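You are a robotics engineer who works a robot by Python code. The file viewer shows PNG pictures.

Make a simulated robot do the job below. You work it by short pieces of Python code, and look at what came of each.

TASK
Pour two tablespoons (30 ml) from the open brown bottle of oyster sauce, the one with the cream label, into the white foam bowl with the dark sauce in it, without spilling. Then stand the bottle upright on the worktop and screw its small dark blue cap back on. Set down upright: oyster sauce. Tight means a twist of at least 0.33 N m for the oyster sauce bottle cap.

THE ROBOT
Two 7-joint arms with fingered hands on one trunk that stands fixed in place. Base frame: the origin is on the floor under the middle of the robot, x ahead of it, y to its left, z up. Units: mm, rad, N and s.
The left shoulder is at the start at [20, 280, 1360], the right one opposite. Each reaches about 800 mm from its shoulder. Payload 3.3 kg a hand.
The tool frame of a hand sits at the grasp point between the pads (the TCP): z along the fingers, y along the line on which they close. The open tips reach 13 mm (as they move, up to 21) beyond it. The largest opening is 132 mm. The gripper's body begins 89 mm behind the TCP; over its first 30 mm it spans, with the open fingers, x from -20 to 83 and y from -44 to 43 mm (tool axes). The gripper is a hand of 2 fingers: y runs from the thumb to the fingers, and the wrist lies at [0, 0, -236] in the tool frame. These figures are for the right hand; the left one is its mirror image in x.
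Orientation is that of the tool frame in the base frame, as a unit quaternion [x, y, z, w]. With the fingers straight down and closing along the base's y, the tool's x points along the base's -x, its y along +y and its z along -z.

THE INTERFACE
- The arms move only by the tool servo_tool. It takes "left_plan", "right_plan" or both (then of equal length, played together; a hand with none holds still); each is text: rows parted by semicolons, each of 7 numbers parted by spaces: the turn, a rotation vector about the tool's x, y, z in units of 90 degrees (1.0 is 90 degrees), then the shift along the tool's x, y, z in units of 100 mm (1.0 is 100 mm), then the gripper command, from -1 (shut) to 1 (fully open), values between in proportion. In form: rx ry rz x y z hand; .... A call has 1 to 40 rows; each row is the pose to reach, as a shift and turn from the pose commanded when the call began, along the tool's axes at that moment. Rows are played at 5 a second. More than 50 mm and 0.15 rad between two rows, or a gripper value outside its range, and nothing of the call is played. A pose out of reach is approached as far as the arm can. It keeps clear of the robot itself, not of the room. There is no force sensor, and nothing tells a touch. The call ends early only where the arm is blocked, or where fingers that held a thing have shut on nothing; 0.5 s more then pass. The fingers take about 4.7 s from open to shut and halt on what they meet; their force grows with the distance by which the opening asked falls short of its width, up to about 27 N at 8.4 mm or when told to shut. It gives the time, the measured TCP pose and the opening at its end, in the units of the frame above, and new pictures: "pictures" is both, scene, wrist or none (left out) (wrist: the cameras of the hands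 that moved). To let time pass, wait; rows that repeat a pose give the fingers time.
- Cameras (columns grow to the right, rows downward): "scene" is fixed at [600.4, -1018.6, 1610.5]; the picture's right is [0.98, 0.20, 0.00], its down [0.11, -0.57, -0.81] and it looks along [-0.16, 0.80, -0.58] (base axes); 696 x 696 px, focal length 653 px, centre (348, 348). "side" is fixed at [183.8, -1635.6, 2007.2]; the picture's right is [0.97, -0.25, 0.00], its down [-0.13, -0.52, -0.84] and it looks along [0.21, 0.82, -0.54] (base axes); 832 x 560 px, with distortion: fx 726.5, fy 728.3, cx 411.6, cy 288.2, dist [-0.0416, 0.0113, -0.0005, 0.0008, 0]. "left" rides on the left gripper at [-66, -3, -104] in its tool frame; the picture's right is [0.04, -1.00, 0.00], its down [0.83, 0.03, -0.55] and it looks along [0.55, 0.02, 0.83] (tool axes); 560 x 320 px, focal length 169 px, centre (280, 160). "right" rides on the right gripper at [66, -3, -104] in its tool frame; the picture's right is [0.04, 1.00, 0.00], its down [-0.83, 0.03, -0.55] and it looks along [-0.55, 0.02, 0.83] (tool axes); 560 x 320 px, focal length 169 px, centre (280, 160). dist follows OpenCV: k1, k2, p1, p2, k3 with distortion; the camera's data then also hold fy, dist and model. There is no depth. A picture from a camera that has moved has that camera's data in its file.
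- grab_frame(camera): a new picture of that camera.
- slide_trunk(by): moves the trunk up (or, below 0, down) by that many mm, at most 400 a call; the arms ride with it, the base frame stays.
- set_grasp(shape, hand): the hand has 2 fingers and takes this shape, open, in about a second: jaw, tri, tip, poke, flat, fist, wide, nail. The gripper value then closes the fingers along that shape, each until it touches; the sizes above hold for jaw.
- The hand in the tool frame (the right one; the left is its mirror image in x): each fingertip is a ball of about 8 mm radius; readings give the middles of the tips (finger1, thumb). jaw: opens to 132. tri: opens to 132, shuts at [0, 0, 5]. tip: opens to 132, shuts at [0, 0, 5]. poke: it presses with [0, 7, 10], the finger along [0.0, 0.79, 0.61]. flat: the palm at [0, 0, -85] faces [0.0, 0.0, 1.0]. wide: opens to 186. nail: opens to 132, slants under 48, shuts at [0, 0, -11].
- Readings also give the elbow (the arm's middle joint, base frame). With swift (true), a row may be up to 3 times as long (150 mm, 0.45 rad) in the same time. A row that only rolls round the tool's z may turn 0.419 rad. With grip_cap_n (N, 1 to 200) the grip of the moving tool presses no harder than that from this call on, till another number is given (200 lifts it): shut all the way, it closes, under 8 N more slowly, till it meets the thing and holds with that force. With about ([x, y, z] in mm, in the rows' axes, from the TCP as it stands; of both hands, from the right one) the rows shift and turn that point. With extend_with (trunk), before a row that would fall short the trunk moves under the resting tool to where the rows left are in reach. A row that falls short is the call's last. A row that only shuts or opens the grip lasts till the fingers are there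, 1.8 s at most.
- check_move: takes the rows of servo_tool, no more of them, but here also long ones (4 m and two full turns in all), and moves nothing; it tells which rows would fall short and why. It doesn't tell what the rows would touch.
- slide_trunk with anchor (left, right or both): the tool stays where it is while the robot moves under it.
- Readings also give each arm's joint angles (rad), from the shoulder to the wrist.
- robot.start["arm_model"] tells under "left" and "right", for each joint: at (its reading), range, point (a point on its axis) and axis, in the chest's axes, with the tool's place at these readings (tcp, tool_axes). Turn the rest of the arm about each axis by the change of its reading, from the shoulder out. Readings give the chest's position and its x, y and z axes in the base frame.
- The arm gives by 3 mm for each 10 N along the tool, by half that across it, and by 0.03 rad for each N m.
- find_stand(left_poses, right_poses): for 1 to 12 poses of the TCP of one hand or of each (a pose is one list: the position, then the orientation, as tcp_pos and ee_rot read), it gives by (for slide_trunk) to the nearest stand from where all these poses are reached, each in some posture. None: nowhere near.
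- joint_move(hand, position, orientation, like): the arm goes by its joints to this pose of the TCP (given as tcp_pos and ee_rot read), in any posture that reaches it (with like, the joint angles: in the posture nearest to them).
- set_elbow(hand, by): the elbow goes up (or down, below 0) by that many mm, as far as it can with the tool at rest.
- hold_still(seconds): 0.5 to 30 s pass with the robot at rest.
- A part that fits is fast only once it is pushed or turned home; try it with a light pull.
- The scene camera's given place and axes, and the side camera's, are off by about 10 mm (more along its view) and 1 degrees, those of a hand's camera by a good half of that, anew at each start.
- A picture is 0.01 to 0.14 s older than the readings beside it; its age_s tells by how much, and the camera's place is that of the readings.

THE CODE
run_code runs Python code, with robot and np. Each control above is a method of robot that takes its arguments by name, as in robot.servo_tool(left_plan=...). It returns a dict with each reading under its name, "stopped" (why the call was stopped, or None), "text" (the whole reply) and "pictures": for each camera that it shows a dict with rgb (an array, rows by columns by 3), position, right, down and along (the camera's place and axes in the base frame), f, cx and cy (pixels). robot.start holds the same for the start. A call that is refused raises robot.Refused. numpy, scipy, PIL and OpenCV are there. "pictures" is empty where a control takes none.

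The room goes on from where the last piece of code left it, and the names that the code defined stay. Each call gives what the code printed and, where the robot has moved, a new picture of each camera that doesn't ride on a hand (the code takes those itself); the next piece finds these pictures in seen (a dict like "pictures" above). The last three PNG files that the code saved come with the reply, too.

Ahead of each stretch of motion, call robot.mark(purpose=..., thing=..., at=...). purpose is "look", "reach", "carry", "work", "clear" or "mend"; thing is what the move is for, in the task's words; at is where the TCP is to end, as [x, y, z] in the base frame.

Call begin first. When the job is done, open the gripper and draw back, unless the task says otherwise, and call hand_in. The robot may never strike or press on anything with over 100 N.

Request:
begin()

```text
The code runs in /workdir/runs/start0.
t: 0.0
left_tcp_pos: [284.6, -11.9, 1368.9]
left_ee_rot: [0.0, 1.0, 0.001, -0.001]
left_width: 132.0
left_shape: jaw
left_fingertips: [[0.4, 74.1, 5.5], [0.1, -74.6, 5.0]]
left_joint angles: [2.894, -0.234, -2.217, 1.401, -0.361, 1.393, -0.984]
left_elbow: [106.5, 192.4, 1624.3]
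right_tcp_pos: [232.3, -337.9, 1319.4]
right_ee_rot: [0.0, 1.0, 0.001, -0.001]
right_width: 131.9
right_shape: jaw
right_fingertips: [[0.4, 73.5, 5.4], [0.3, -74.2, 4.8]]
right_joint angles: [0.094, 2.517, 0.538, 2.225, -1.169, 1.054, 1.127]
right_elbow: [21.6, -439.0, 1606.7]
trunk travel left (down, up): [-641.0, 120.0]
chest position: [3.2, -2.5, 1358.3]
chest axes: [[1.0, -0.0002, -0.0043], [0.0002, 1.0, 0.0017], [0.0043, -0.0017, 1.0]]
at 0 s; pictures: scene, side
```

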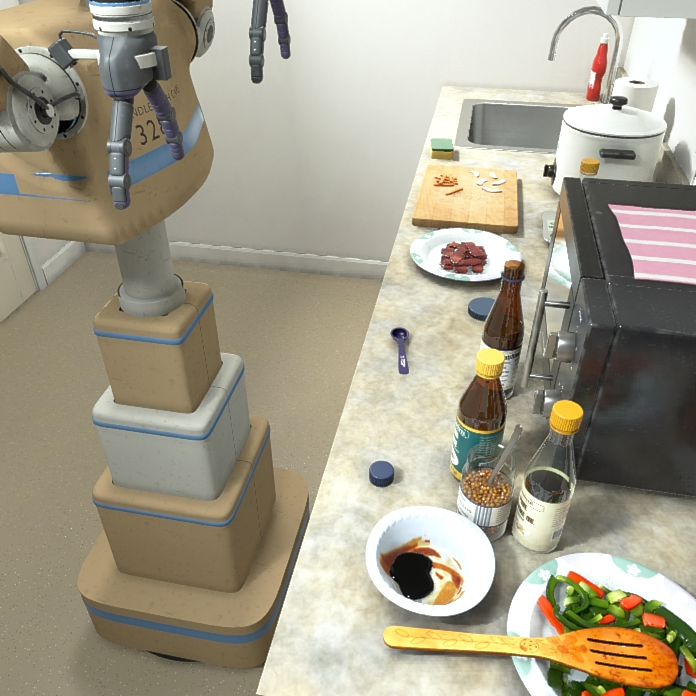

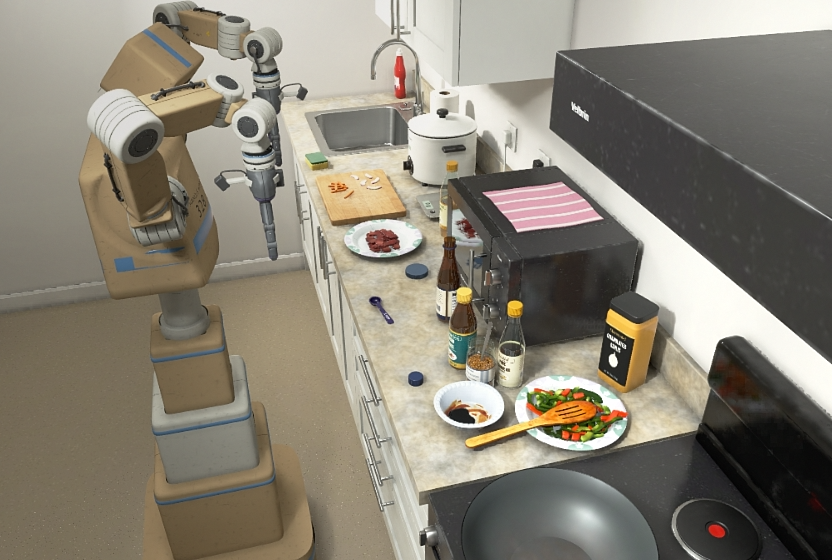

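```python
import json, cv2
from PIL import Image
print(robot.start.keys())
print(robot.start['arm_model'])
print([m for m in dir(robot) if not m.startswith('_')])
for c,p in robot.start['pictures'].items():
    print(c,{k:v for k,v in p.items() if k!='rgb'})
L=robot.grab_frame(camera='left'); R=robot.grab_frame(camera='right')
print(L['text']); print(R['text'])
im=np.vstack([L['pictures']['left']['rgb'],R['pictures']['right']['rgb']])
Image.fromarray(im).resize((1120,1280),Image.LANCZOS).save('hands.png')
def crop(p,x0,y0,x1,y1,s,name):
    Image.fromarray(p['rgb'][y0:y1,x0:x1]).resize(((x1-x0)*s,(y1-y0)*s),Image.BICUBIC).save(name)
crop(robot.start['pictures']['scene'],340,230,620,630,3,'a.png')
crop(robot.start['pictures']['side'],350,220,570,440,5,'b.png')
```

```text
dict_keys(['stopped', 'text', 't', 'left_tcp_pos', 'left_ee_rot', 'left_width', 'left_shape', 'left_fingertips', 'left_joint angles', 'left_elbow', 'right_tcp_pos', 'right_ee_rot', 'right_width', 'right_shape', 'right_fingertips', 'right_joint angles', 'right_elbow', 'trunk travel left (down, up)', 'chest position', 'chest axes', 'pictures', 'arm_model'])
{'left': {'at': [2.89376, -0.23405, -2.21744, 1.40115, -0.36093, 1.39277, -0.98349], 'range': [[-1.15192, 2.96706], [-0.40143, 2.56563], [-2.56563, 2.56563], [0.03491, 2.51327], [-1.46608, 1.46608], [-2.00713, 2.00713], [-3.00197, 3.00197]], 'point': [[17.4, 216.5, 0.6], [17.4, 282.6, 0.5], [38.1, 262.4, 82.9], [101.6, 193.5, 266.1], [218.8, 31.4, 262.1], [276.9, -7.2, 250.0], [277.2, -7.3, 195.0]], 'axis': [[0.0, -1.0, 0.0017], [-0.9699, 0.0004, 0.2434], [-0.2368, 0.2303, -0.9439], [0.8081, 0.5859, -0.0598], [-0.1424, 0.0958, -0.9852], [0.5543, 0.8323, 0.0009], [-0.0051, 0.0024, 1.0]], 'slides': [False, False, False, False, False, False, False], 'tcp':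 [278.1, -7.8, 13.6], 'tool_axes': [[-1.0, 0.0002, -0.0051], [0.0002, 1.0, -0.0024], [0.0051, -0.0024, -1.0]]}, 'right': {'at': [0.0939, 2.51676, 0.53756, 2.22477, -1.16885, 1.05488, 1.12818], 'range': [[-1.15192, 2.96706], [-0.40143, 2.56563], [-2.56563, 2.56563], [0.03491, 2.51327], [-1.46608, 1.46608], [-2.00713, 2.00713], [-3.00197, 3.00197]], 'point': [[17.4, -211.8, 1.3], [17.4, -277.9, 1.4], [10.6, -328.9, 72.0], [18.2, -436.1, 247.5], [169.9, -306.3, 234.5], [225.7, -332.8, 199.9], [226.0, -332.9, 144.9]], 'axis': [[0.0, -1.0, 0.0017], [-0.9954, -0.0002, -0.0956], [-0.0775, -0.5836, 0.8083], [-0.5577, 0.6974, 0.45], [0.4411, -0.2102, 0.8725], [0.4288, 0.9034, 0.0008], [0.0051, -0.0015, -1.0]], 'slides': [False, False, False, False, False, False, False], 'tcp': [227.0, -333.1, -36.4], 'tool_axes': [[-1.0, 0.0006, -0.0051], [0.0006, 1.0, -0.0015], [0.0051, -0.0015, -1.0]]}}
['Refused', 'start']
scene {'position': array([  600.4, -1018.6,  1610.5]), 'right': array([0.9807, 0.1956, 0.    ]), 'down': array([ 0.114 , -0.5716, -0.8126]), 'along': array([-0.159 ,  0.7969, -0.5829]), 'f': 653.0, 'cx': 348.0, 'cy': 348.0, 'age_s': 0.039}
right {'position': array([ 166.8, -340.9, 1423. ]), 'right': array([-0.0395,  0.9992,  0.002 ]), 'down': array([0.8335, 0.0317, 0.5517]), 'along': array([ 0.5512,  0.0235, -0.8341]), 'f': 169.1, 'cx': 280.0, 'cy': 160.0, 'age_s': 0.052}
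left {'position': array([ 350.7,  -15.1, 1474.8]), 'right': array([-0.0409, -0.9991, -0.0015]), 'down': array([-0.8325,  0.0332,  0.5531]), 'along': array([-0.5526,  0.0239, -0.8331]), 'f': 169.1, 'cx': 280.0, 'cy': 160.0, 'age_s': 0.044}
side {'position': array([  183.8, -1635.6,  2007.2]), 'right': array([ 0.9686, -0.2485,  0.    ]), 'down': array([-0.133 , -0.5184, -0.8447]), 'along': array([ 0.2099,  0.8183, -0.5352]), 'f': 726.5, 'cx': 411.6, 'cy': 288.2, 'fy': 728.3, 'dist': array([-0.0416,  0.0113, -0.0005,  0.0008,  0.    ]), 'model': 'radial', 'age_s': 0.03}
taken
taken
at 0 s; pictures: hands.png, a.png, b.png
```

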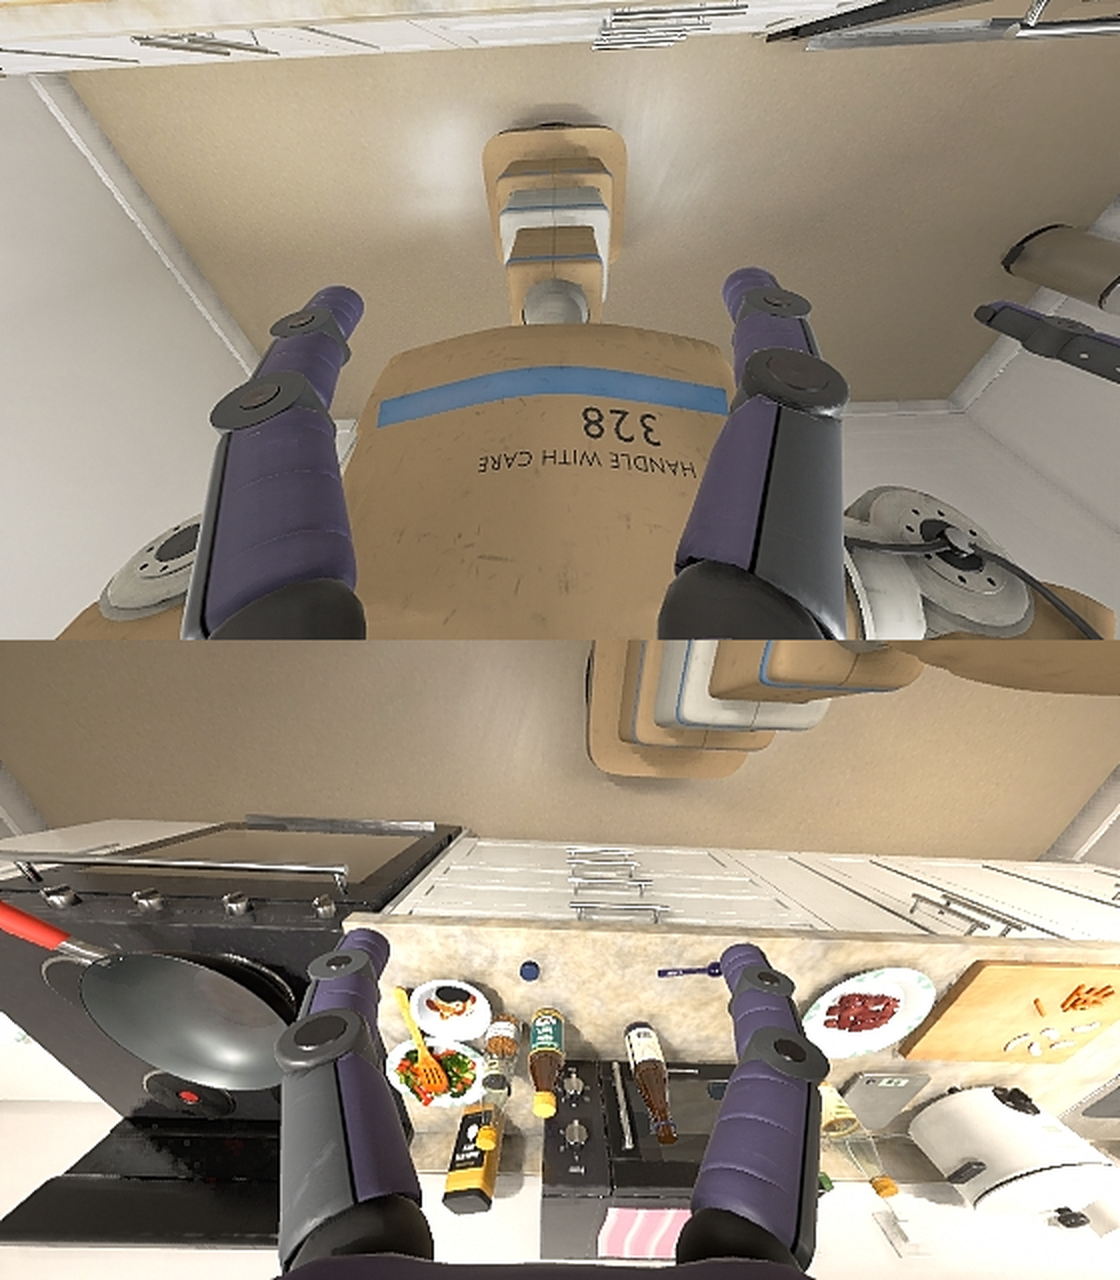

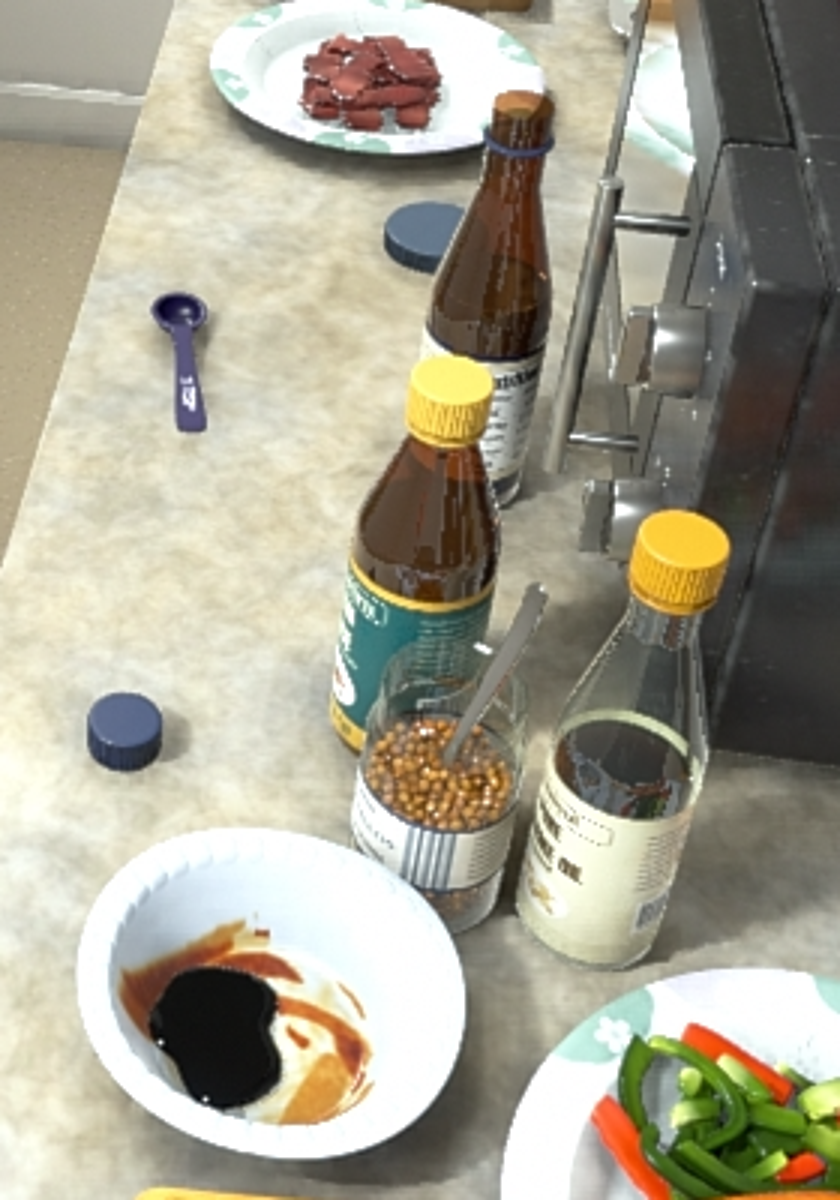

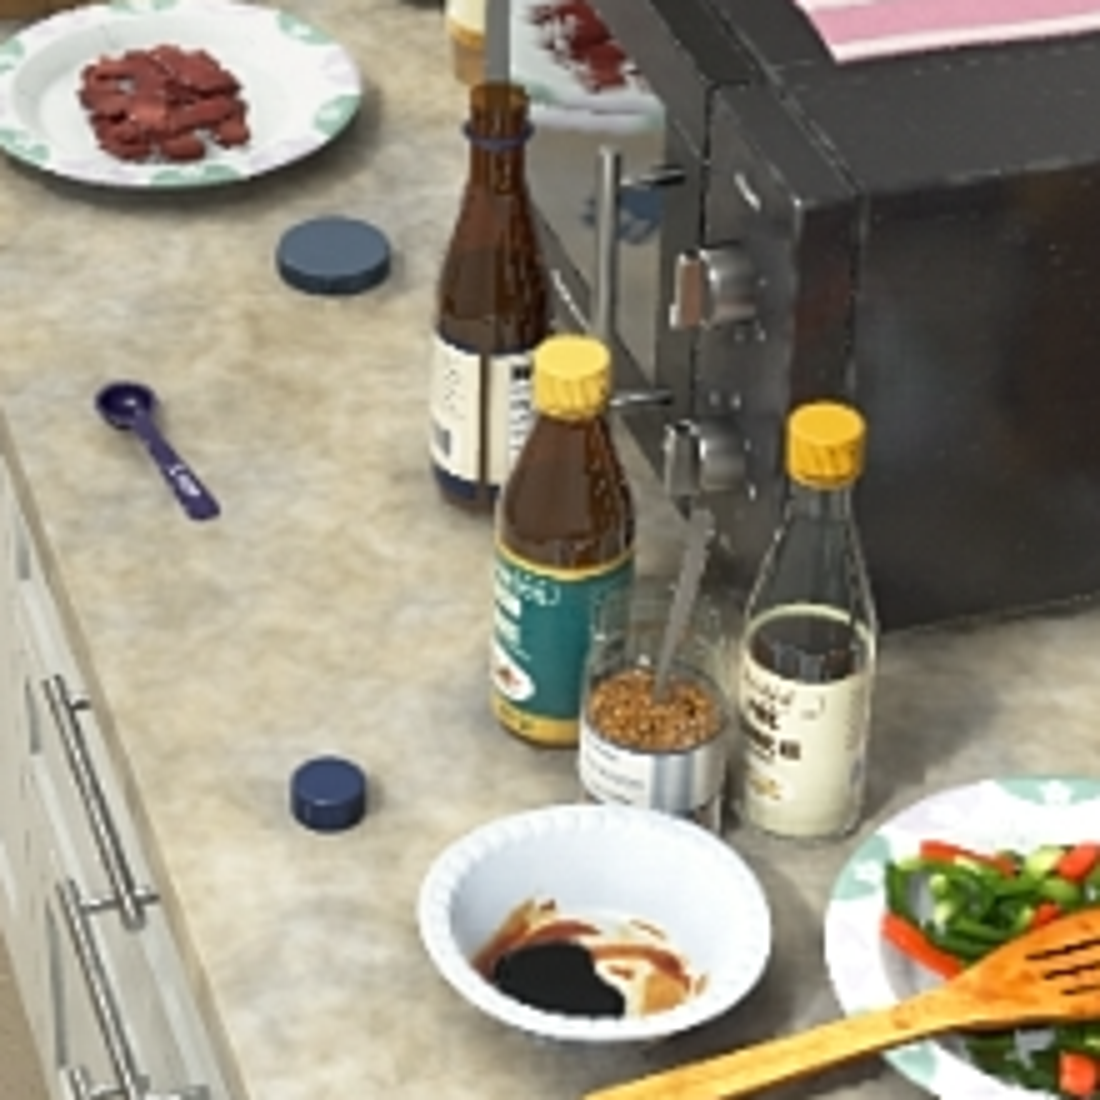

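```python
from scipy.spatial.transform import Rotation as Rot, Slerp
from scipy.optimize import least_squares
from PIL import ImageDraw
np.set_printoptions(precision=2,suppress=True,linewidth=160)
def grab(c,n=1):
    acc=None
    for i in range(n):
        p=robot.grab_frame(camera=c)['pictures'][c]
        acc=p['rgb'].astype(float) if acc is None else acc+p['rgb']
    p=dict(p); p['rgb']=(acc/n).round().astype(np.uint8); return p
def ray(p,u,v):
    f=p['f']; fy=p.get('fy',f)
    if 'dist' in p:
        K=np.array([[f,0,p['cx']],[0,fy,p['cy']],[0,0,1.]])
        x,y=cv2.undistortPoints(np.array([[[u,v]]],float),K,np.array(p['dist'],float))[0,0]
    else: x,y=(u-p['cx'])/f,(v-p['cy'])/fy
    d=np.array(p['along'])+x*np.array(p['right'])+y*np.array(p['down'])
    return np.array(p['position'],float),d/np.linalg.norm(d)
def proj(p,X):
    X=np.atleast_2d(X)-np.array(p['position'])
    z=X@np.array(p['along']); x=X@np.array(p['right'])/z; y=X@np.array(p['down'])/z
    if 'dist' in p:
        k1,k2,p1,p2,k3=p['dist']; r2=x*x+y*y; k=1+k1*r2+k2*r2**2+k3*r2**3
        x,y=x*k+2*p1*x*y+p2*(r2+2*x*x), y*k+p1*(r2+2*y*y)+2*p2*x*y
    return np.c_[p['cx']+p['f']*x,p['cy']+p.get('fy',p['f'])*y]
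def tri(obs):
    A=np.zeros((3,3));b=np.zeros(3);rs=[]
    for p,u,v in obs:
        o,d=ray(p,u,v);M=np.eye(3)-np.outer(d,d);A+=M;b+=M@o;rs.append((o,M))
    X=np.linalg.solve(A,b); return X,np.array([np.linalg.norm(M@(X-o)) for o,M in rs])
def onz(p,u,v,z):
    o,d=ray(p,u,v); return o+d*(z-o[2])/d[2]
def zoom(p,x0,y0,x1,y1,s,name=None,curves=(),grid=10,gamma=1.0):
    a=p['rgb'][y0:y1,x0:x1]
    if gamma!=1: a=(255*(a/255.)**gamma).astype(np.uint8)
    im=Image.fromarray(a).resize((int((x1-x0)*s),int((y1-y0)*s)),Image.BICUBIC)
    d=ImageDraw.Draw(im)
    if grid:
        for x in range(-(-x0//grid)*grid,x1,grid):
            d.line([((x-x0)*s,0),((x-x0)*s,8)],fill=(255,0,0)); d.text(((x-x0)*s+2,8),str(x),fill=(255,0,0))
        for y in range(-(-y0//grid)*grid,y1,grid):
            d.line([(0,(y-y0)*s),(8,(y-y0)*s)],fill=(255,0,0)); d.text((10,(y-y0)*s-4),str(y),fill=(255,0,0))
    for c in curves:
        uv=(proj(p,c)-[x0,y0])*s
        for q in uv: d.ellipse([q[0]-1,q[1]-1,q[0]+1,q[1]+1],fill=(0,255,0))
    if name: im.save(name)
    return im
def hcat(ims,name):
    W=sum(i.width for i in ims);H=max(i.height for i in ims);o=Image.new('RGB',(W,H));x=0
    for i in ims:o.paste(i,(x,0));x+=i.width
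    if name:o.save(name)
    return o
def vcat(ims,name):
    W=max(i.width for i in ims);H=sum(i.height for i in ims);o=Image.new('RGB',(W,H));x=0
    for i in ims:o.paste(i,(0,x));x+=i.height
    if name:o.save(name)
    return o
S0=grab('scene',8);D0=grab('side',8);R0=grab('right',8)
hcat([zoom(S0,465,250,555,410,7),zoom(D0,410,225,490,335,10)],'a.png')
zoom(R0,190,130,400,280,6,'b.png')
hcat([zoom(S0,355,450,505,625,5),zoom(D0,400,360,510,440,7)],'c.png')
pts={'cap':[(S0,381.5,469.5),(D0,415.7,376.5),(R0,265,167)],'mouth':[(S0,514,265),(D0,449.8,239.5),(R0,334,250)]}
for k,o in pts.items(): print(k,tri(o),tri(o[:2]))
```

```text
cap (array([ 518.11, -377.92,  940.76]), array([2.62, 2.66, 1.33])) (array([ 518.99, -371.32,  935.24]), array([2.2, 2.2]))
mouth (array([ 665.18, -154.64, 1156.81]), array([7.05, 7.23, 8.32])) (array([ 675.97, -103.  , 1133.24]), array([0.39, 0.39]))
at 0 s; pictures: a.png, b.png, c.png
```

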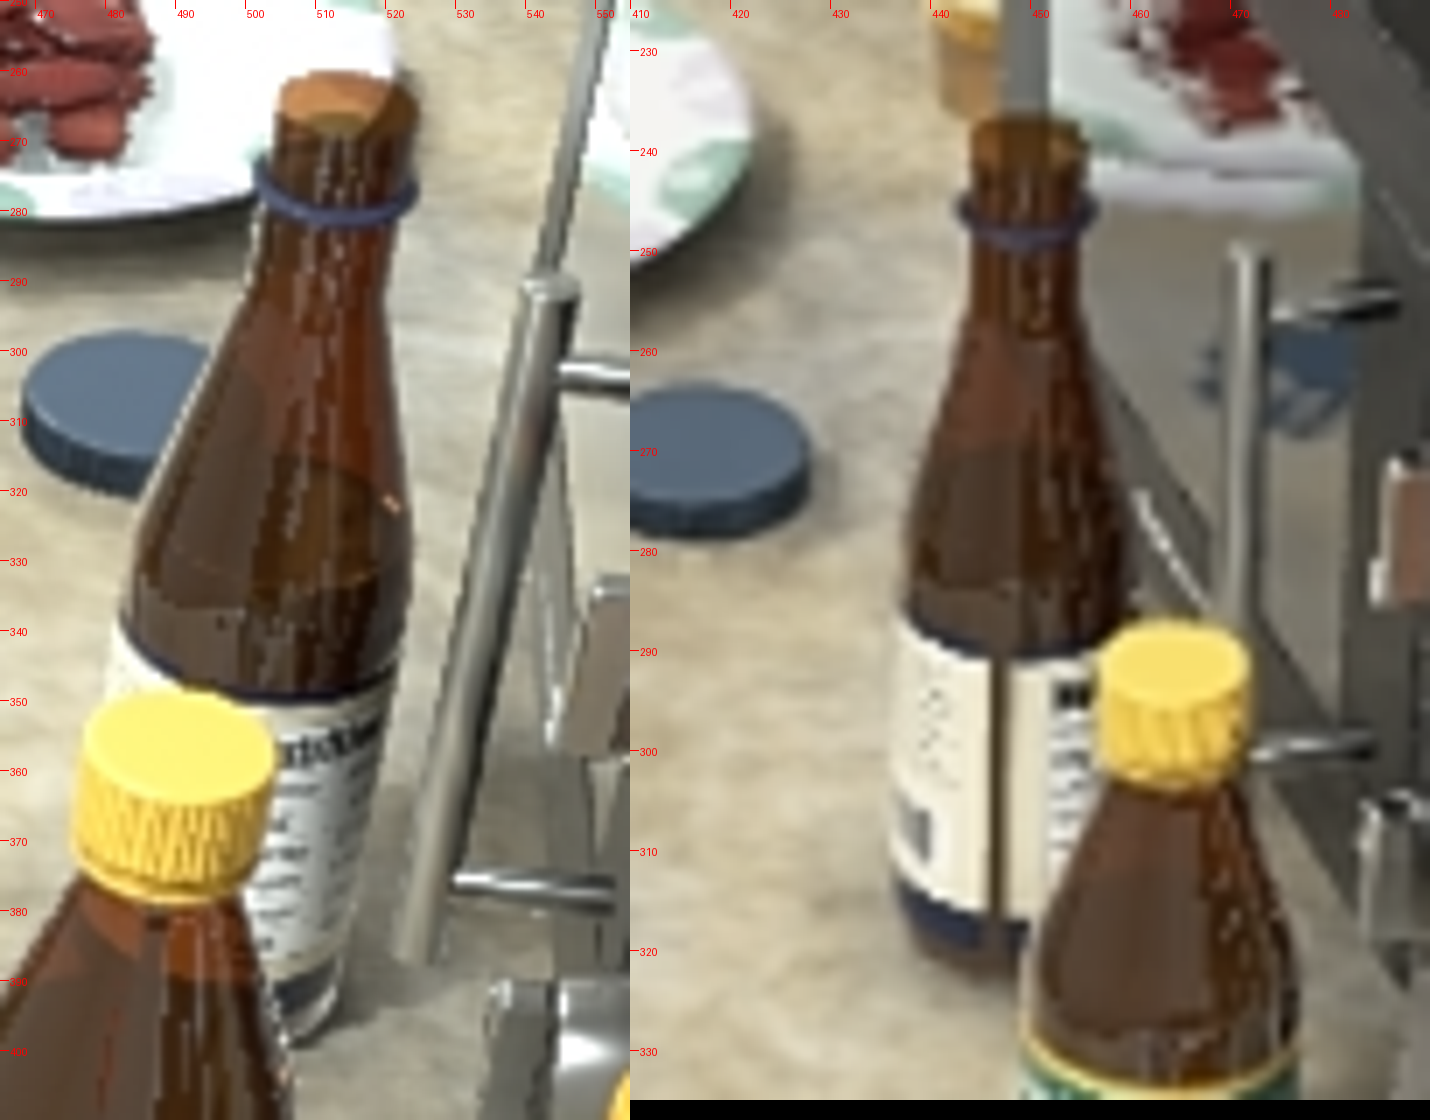

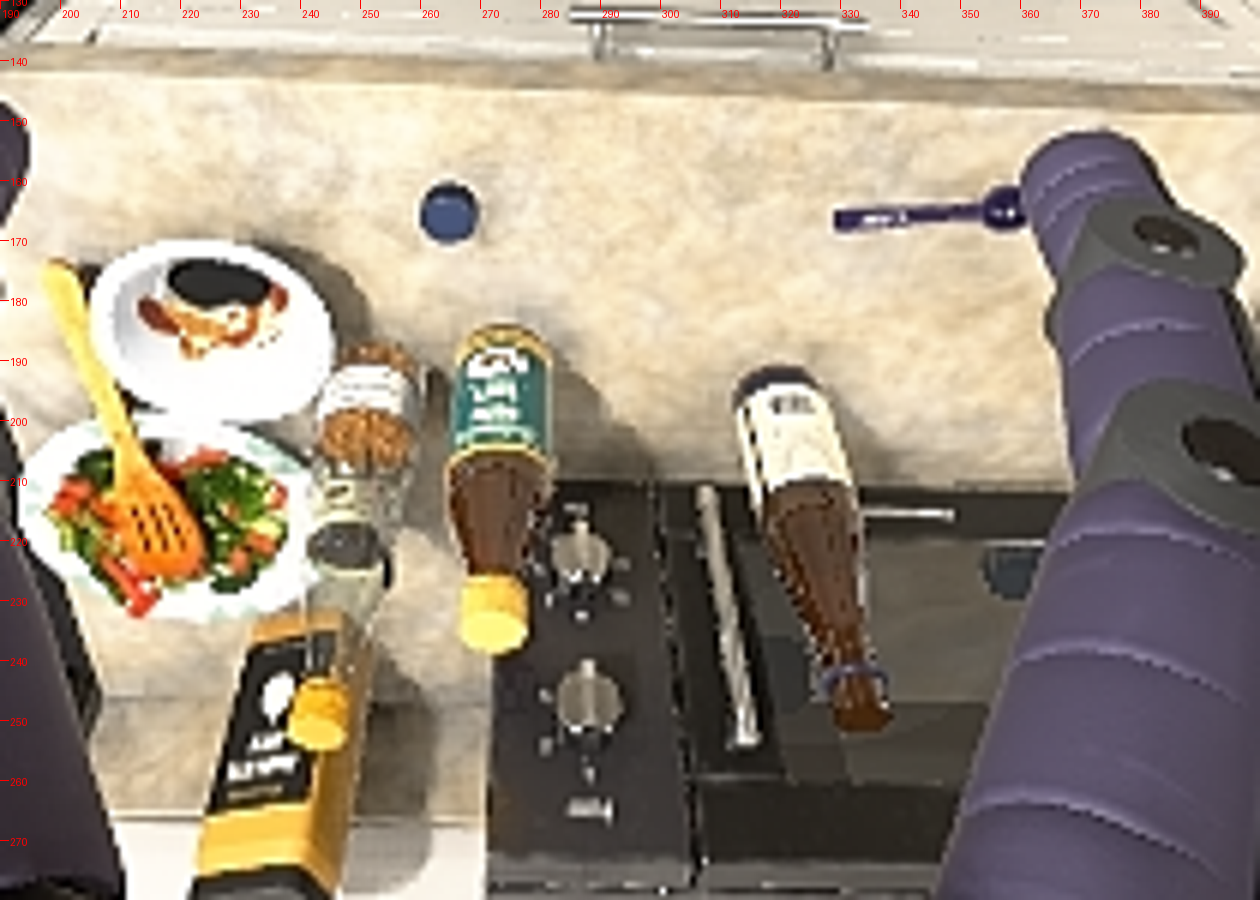

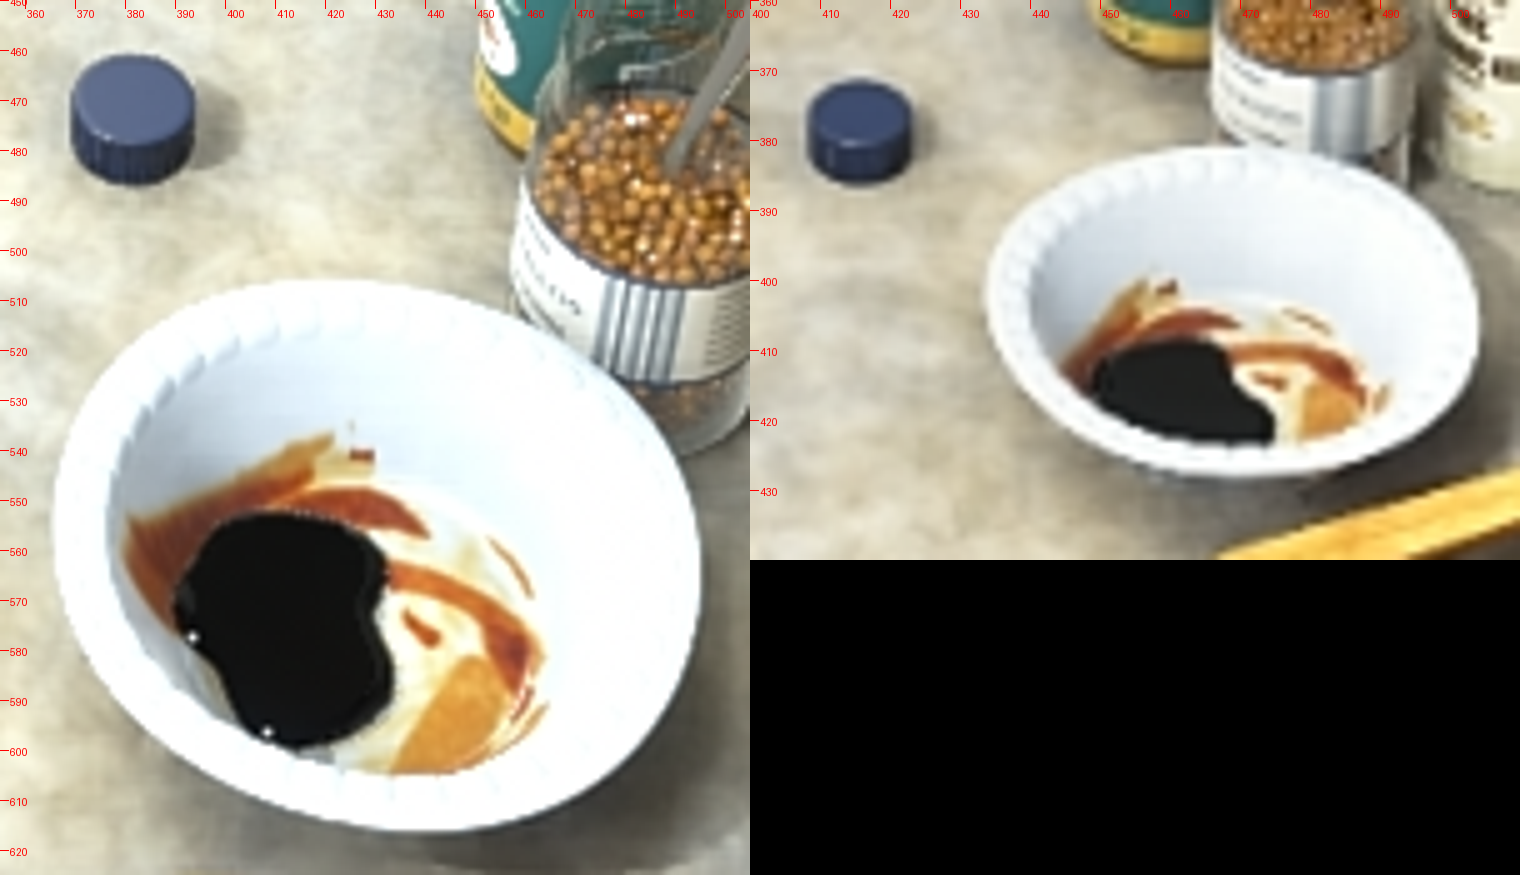

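```python
st=robot.start
def T(r,h): return np.array(r[h+'_tcp_pos'],float),Rot.from_quat(r[h+'_ee_rot'])
def tips(r,h):
    p,Rr=T(r,h); return p+Rr.apply(np.array(r[h+'_fingertips']))
tp=np.vstack([tips(st,'left'),tips(st,'right')]);print(tp)
print(proj(S0,tp));print(proj(D0,tp));print(proj(R0,tp[2:]))
zoom(S0,95,20,305,220,6,'a.png',[tp],gamma=.7)
hcat([zoom(D0,245,120,305,270,7,None,[tp],gamma=.7),zoom(R0,150,130,410,260,4,None,[tp[2:]])],'b.png')
zoom(R0,150,120,560,320,4,'c.png',grid=20)
```

```text
[[ 284.19   62.21 1363.55]
 [ 284.49  -86.49 1363.75]
 [ 231.89 -264.39 1314.15]
 [ 231.99 -412.09 1314.45]]
[[286.94  67.65]
 [259.14  91.29]
 [180.21 165.76]
 [126.21 212.63]]
[[277.65 143.45]
 [284.1  166.77]
 [269.74 224.45]
 [276.57 258.98]]
[[376.96 155.56]
 [179.83 149.42]]
at 0 s; pictures: a.png, b.png, c.png
```

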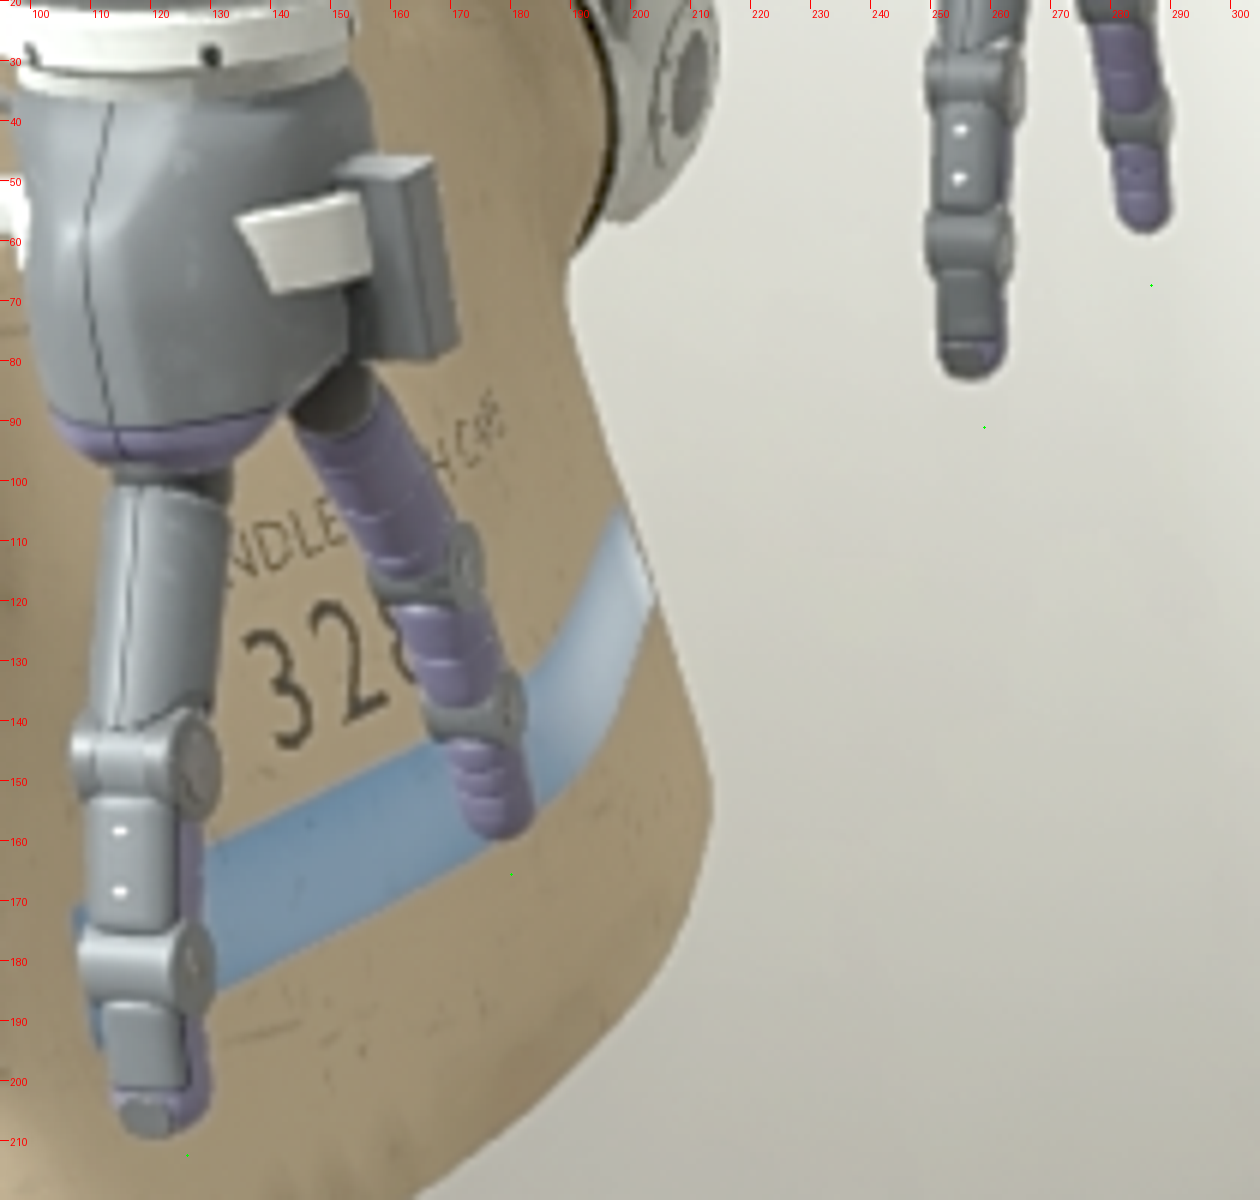

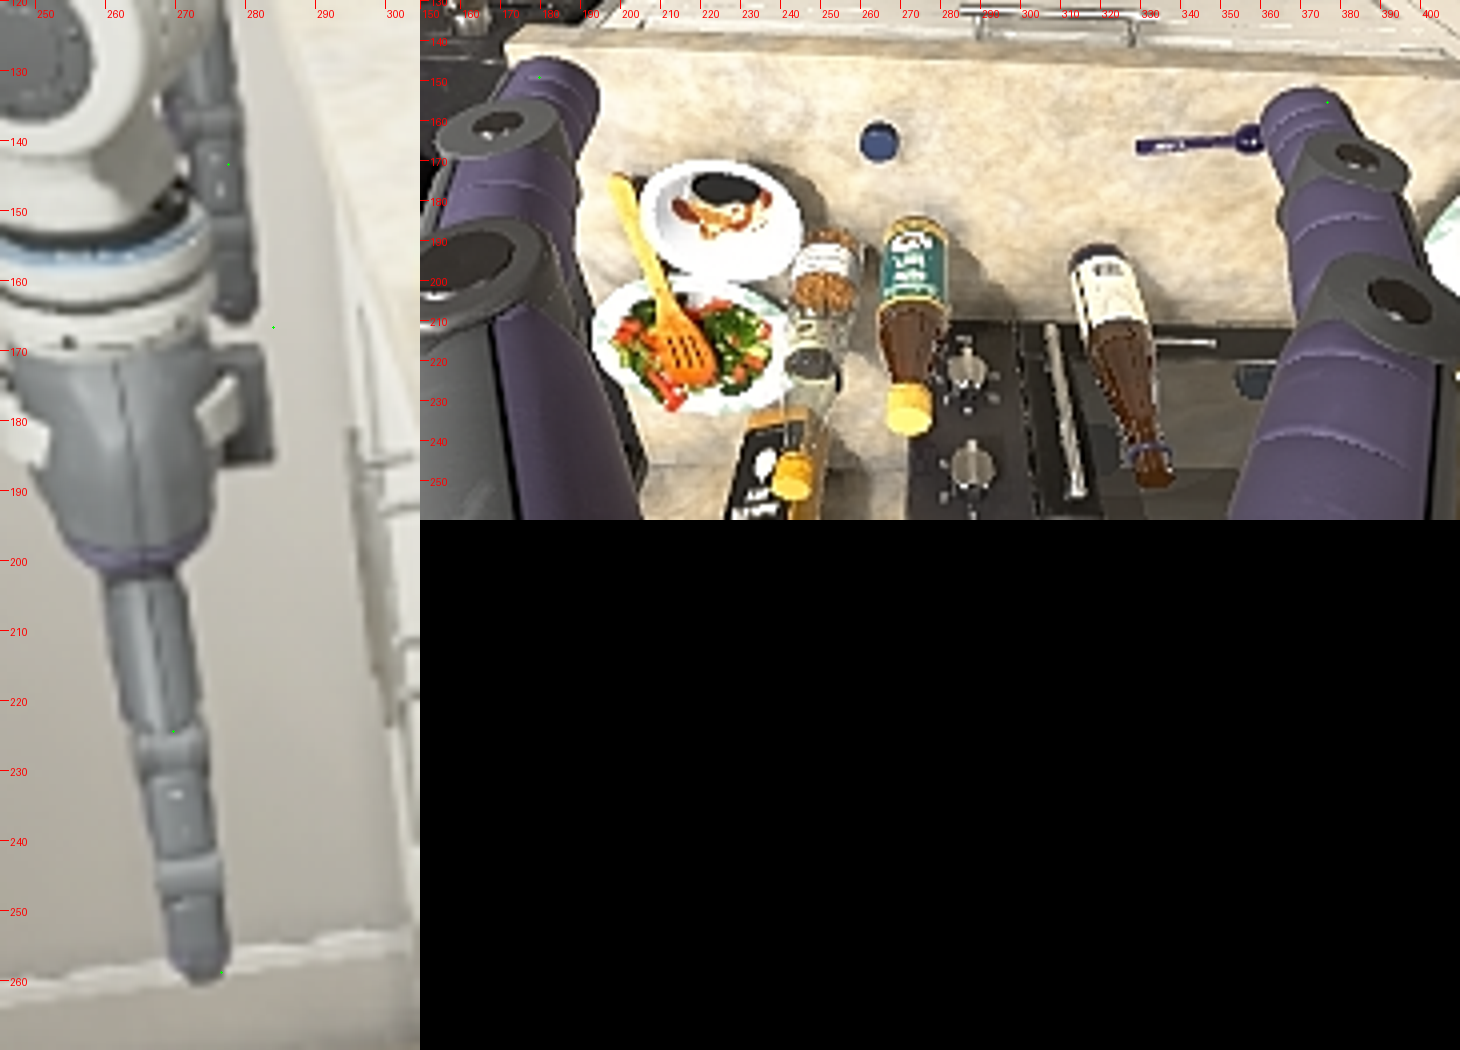

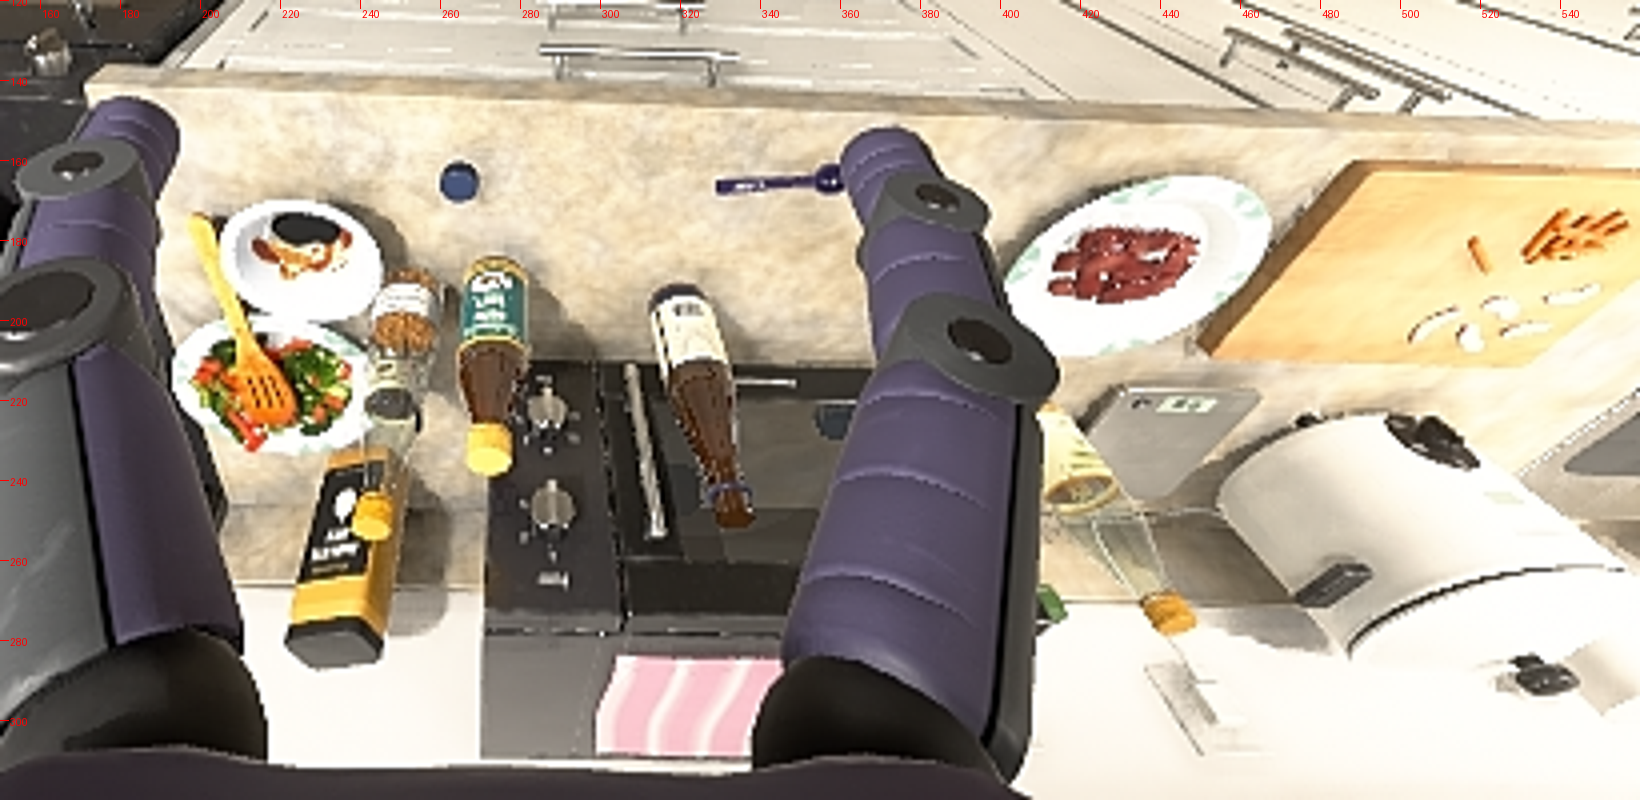

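```python
zoom(S0,370,80,696,400,4,'a.png',grid=20)
zoom(S0,340,340,696,696,4,'b.png',grid=20)
zoom(D0,290,100,680,470,4,'c.png',grid=20)
```

```text
at 0 s; pictures: a.png, b.png, c.png
```

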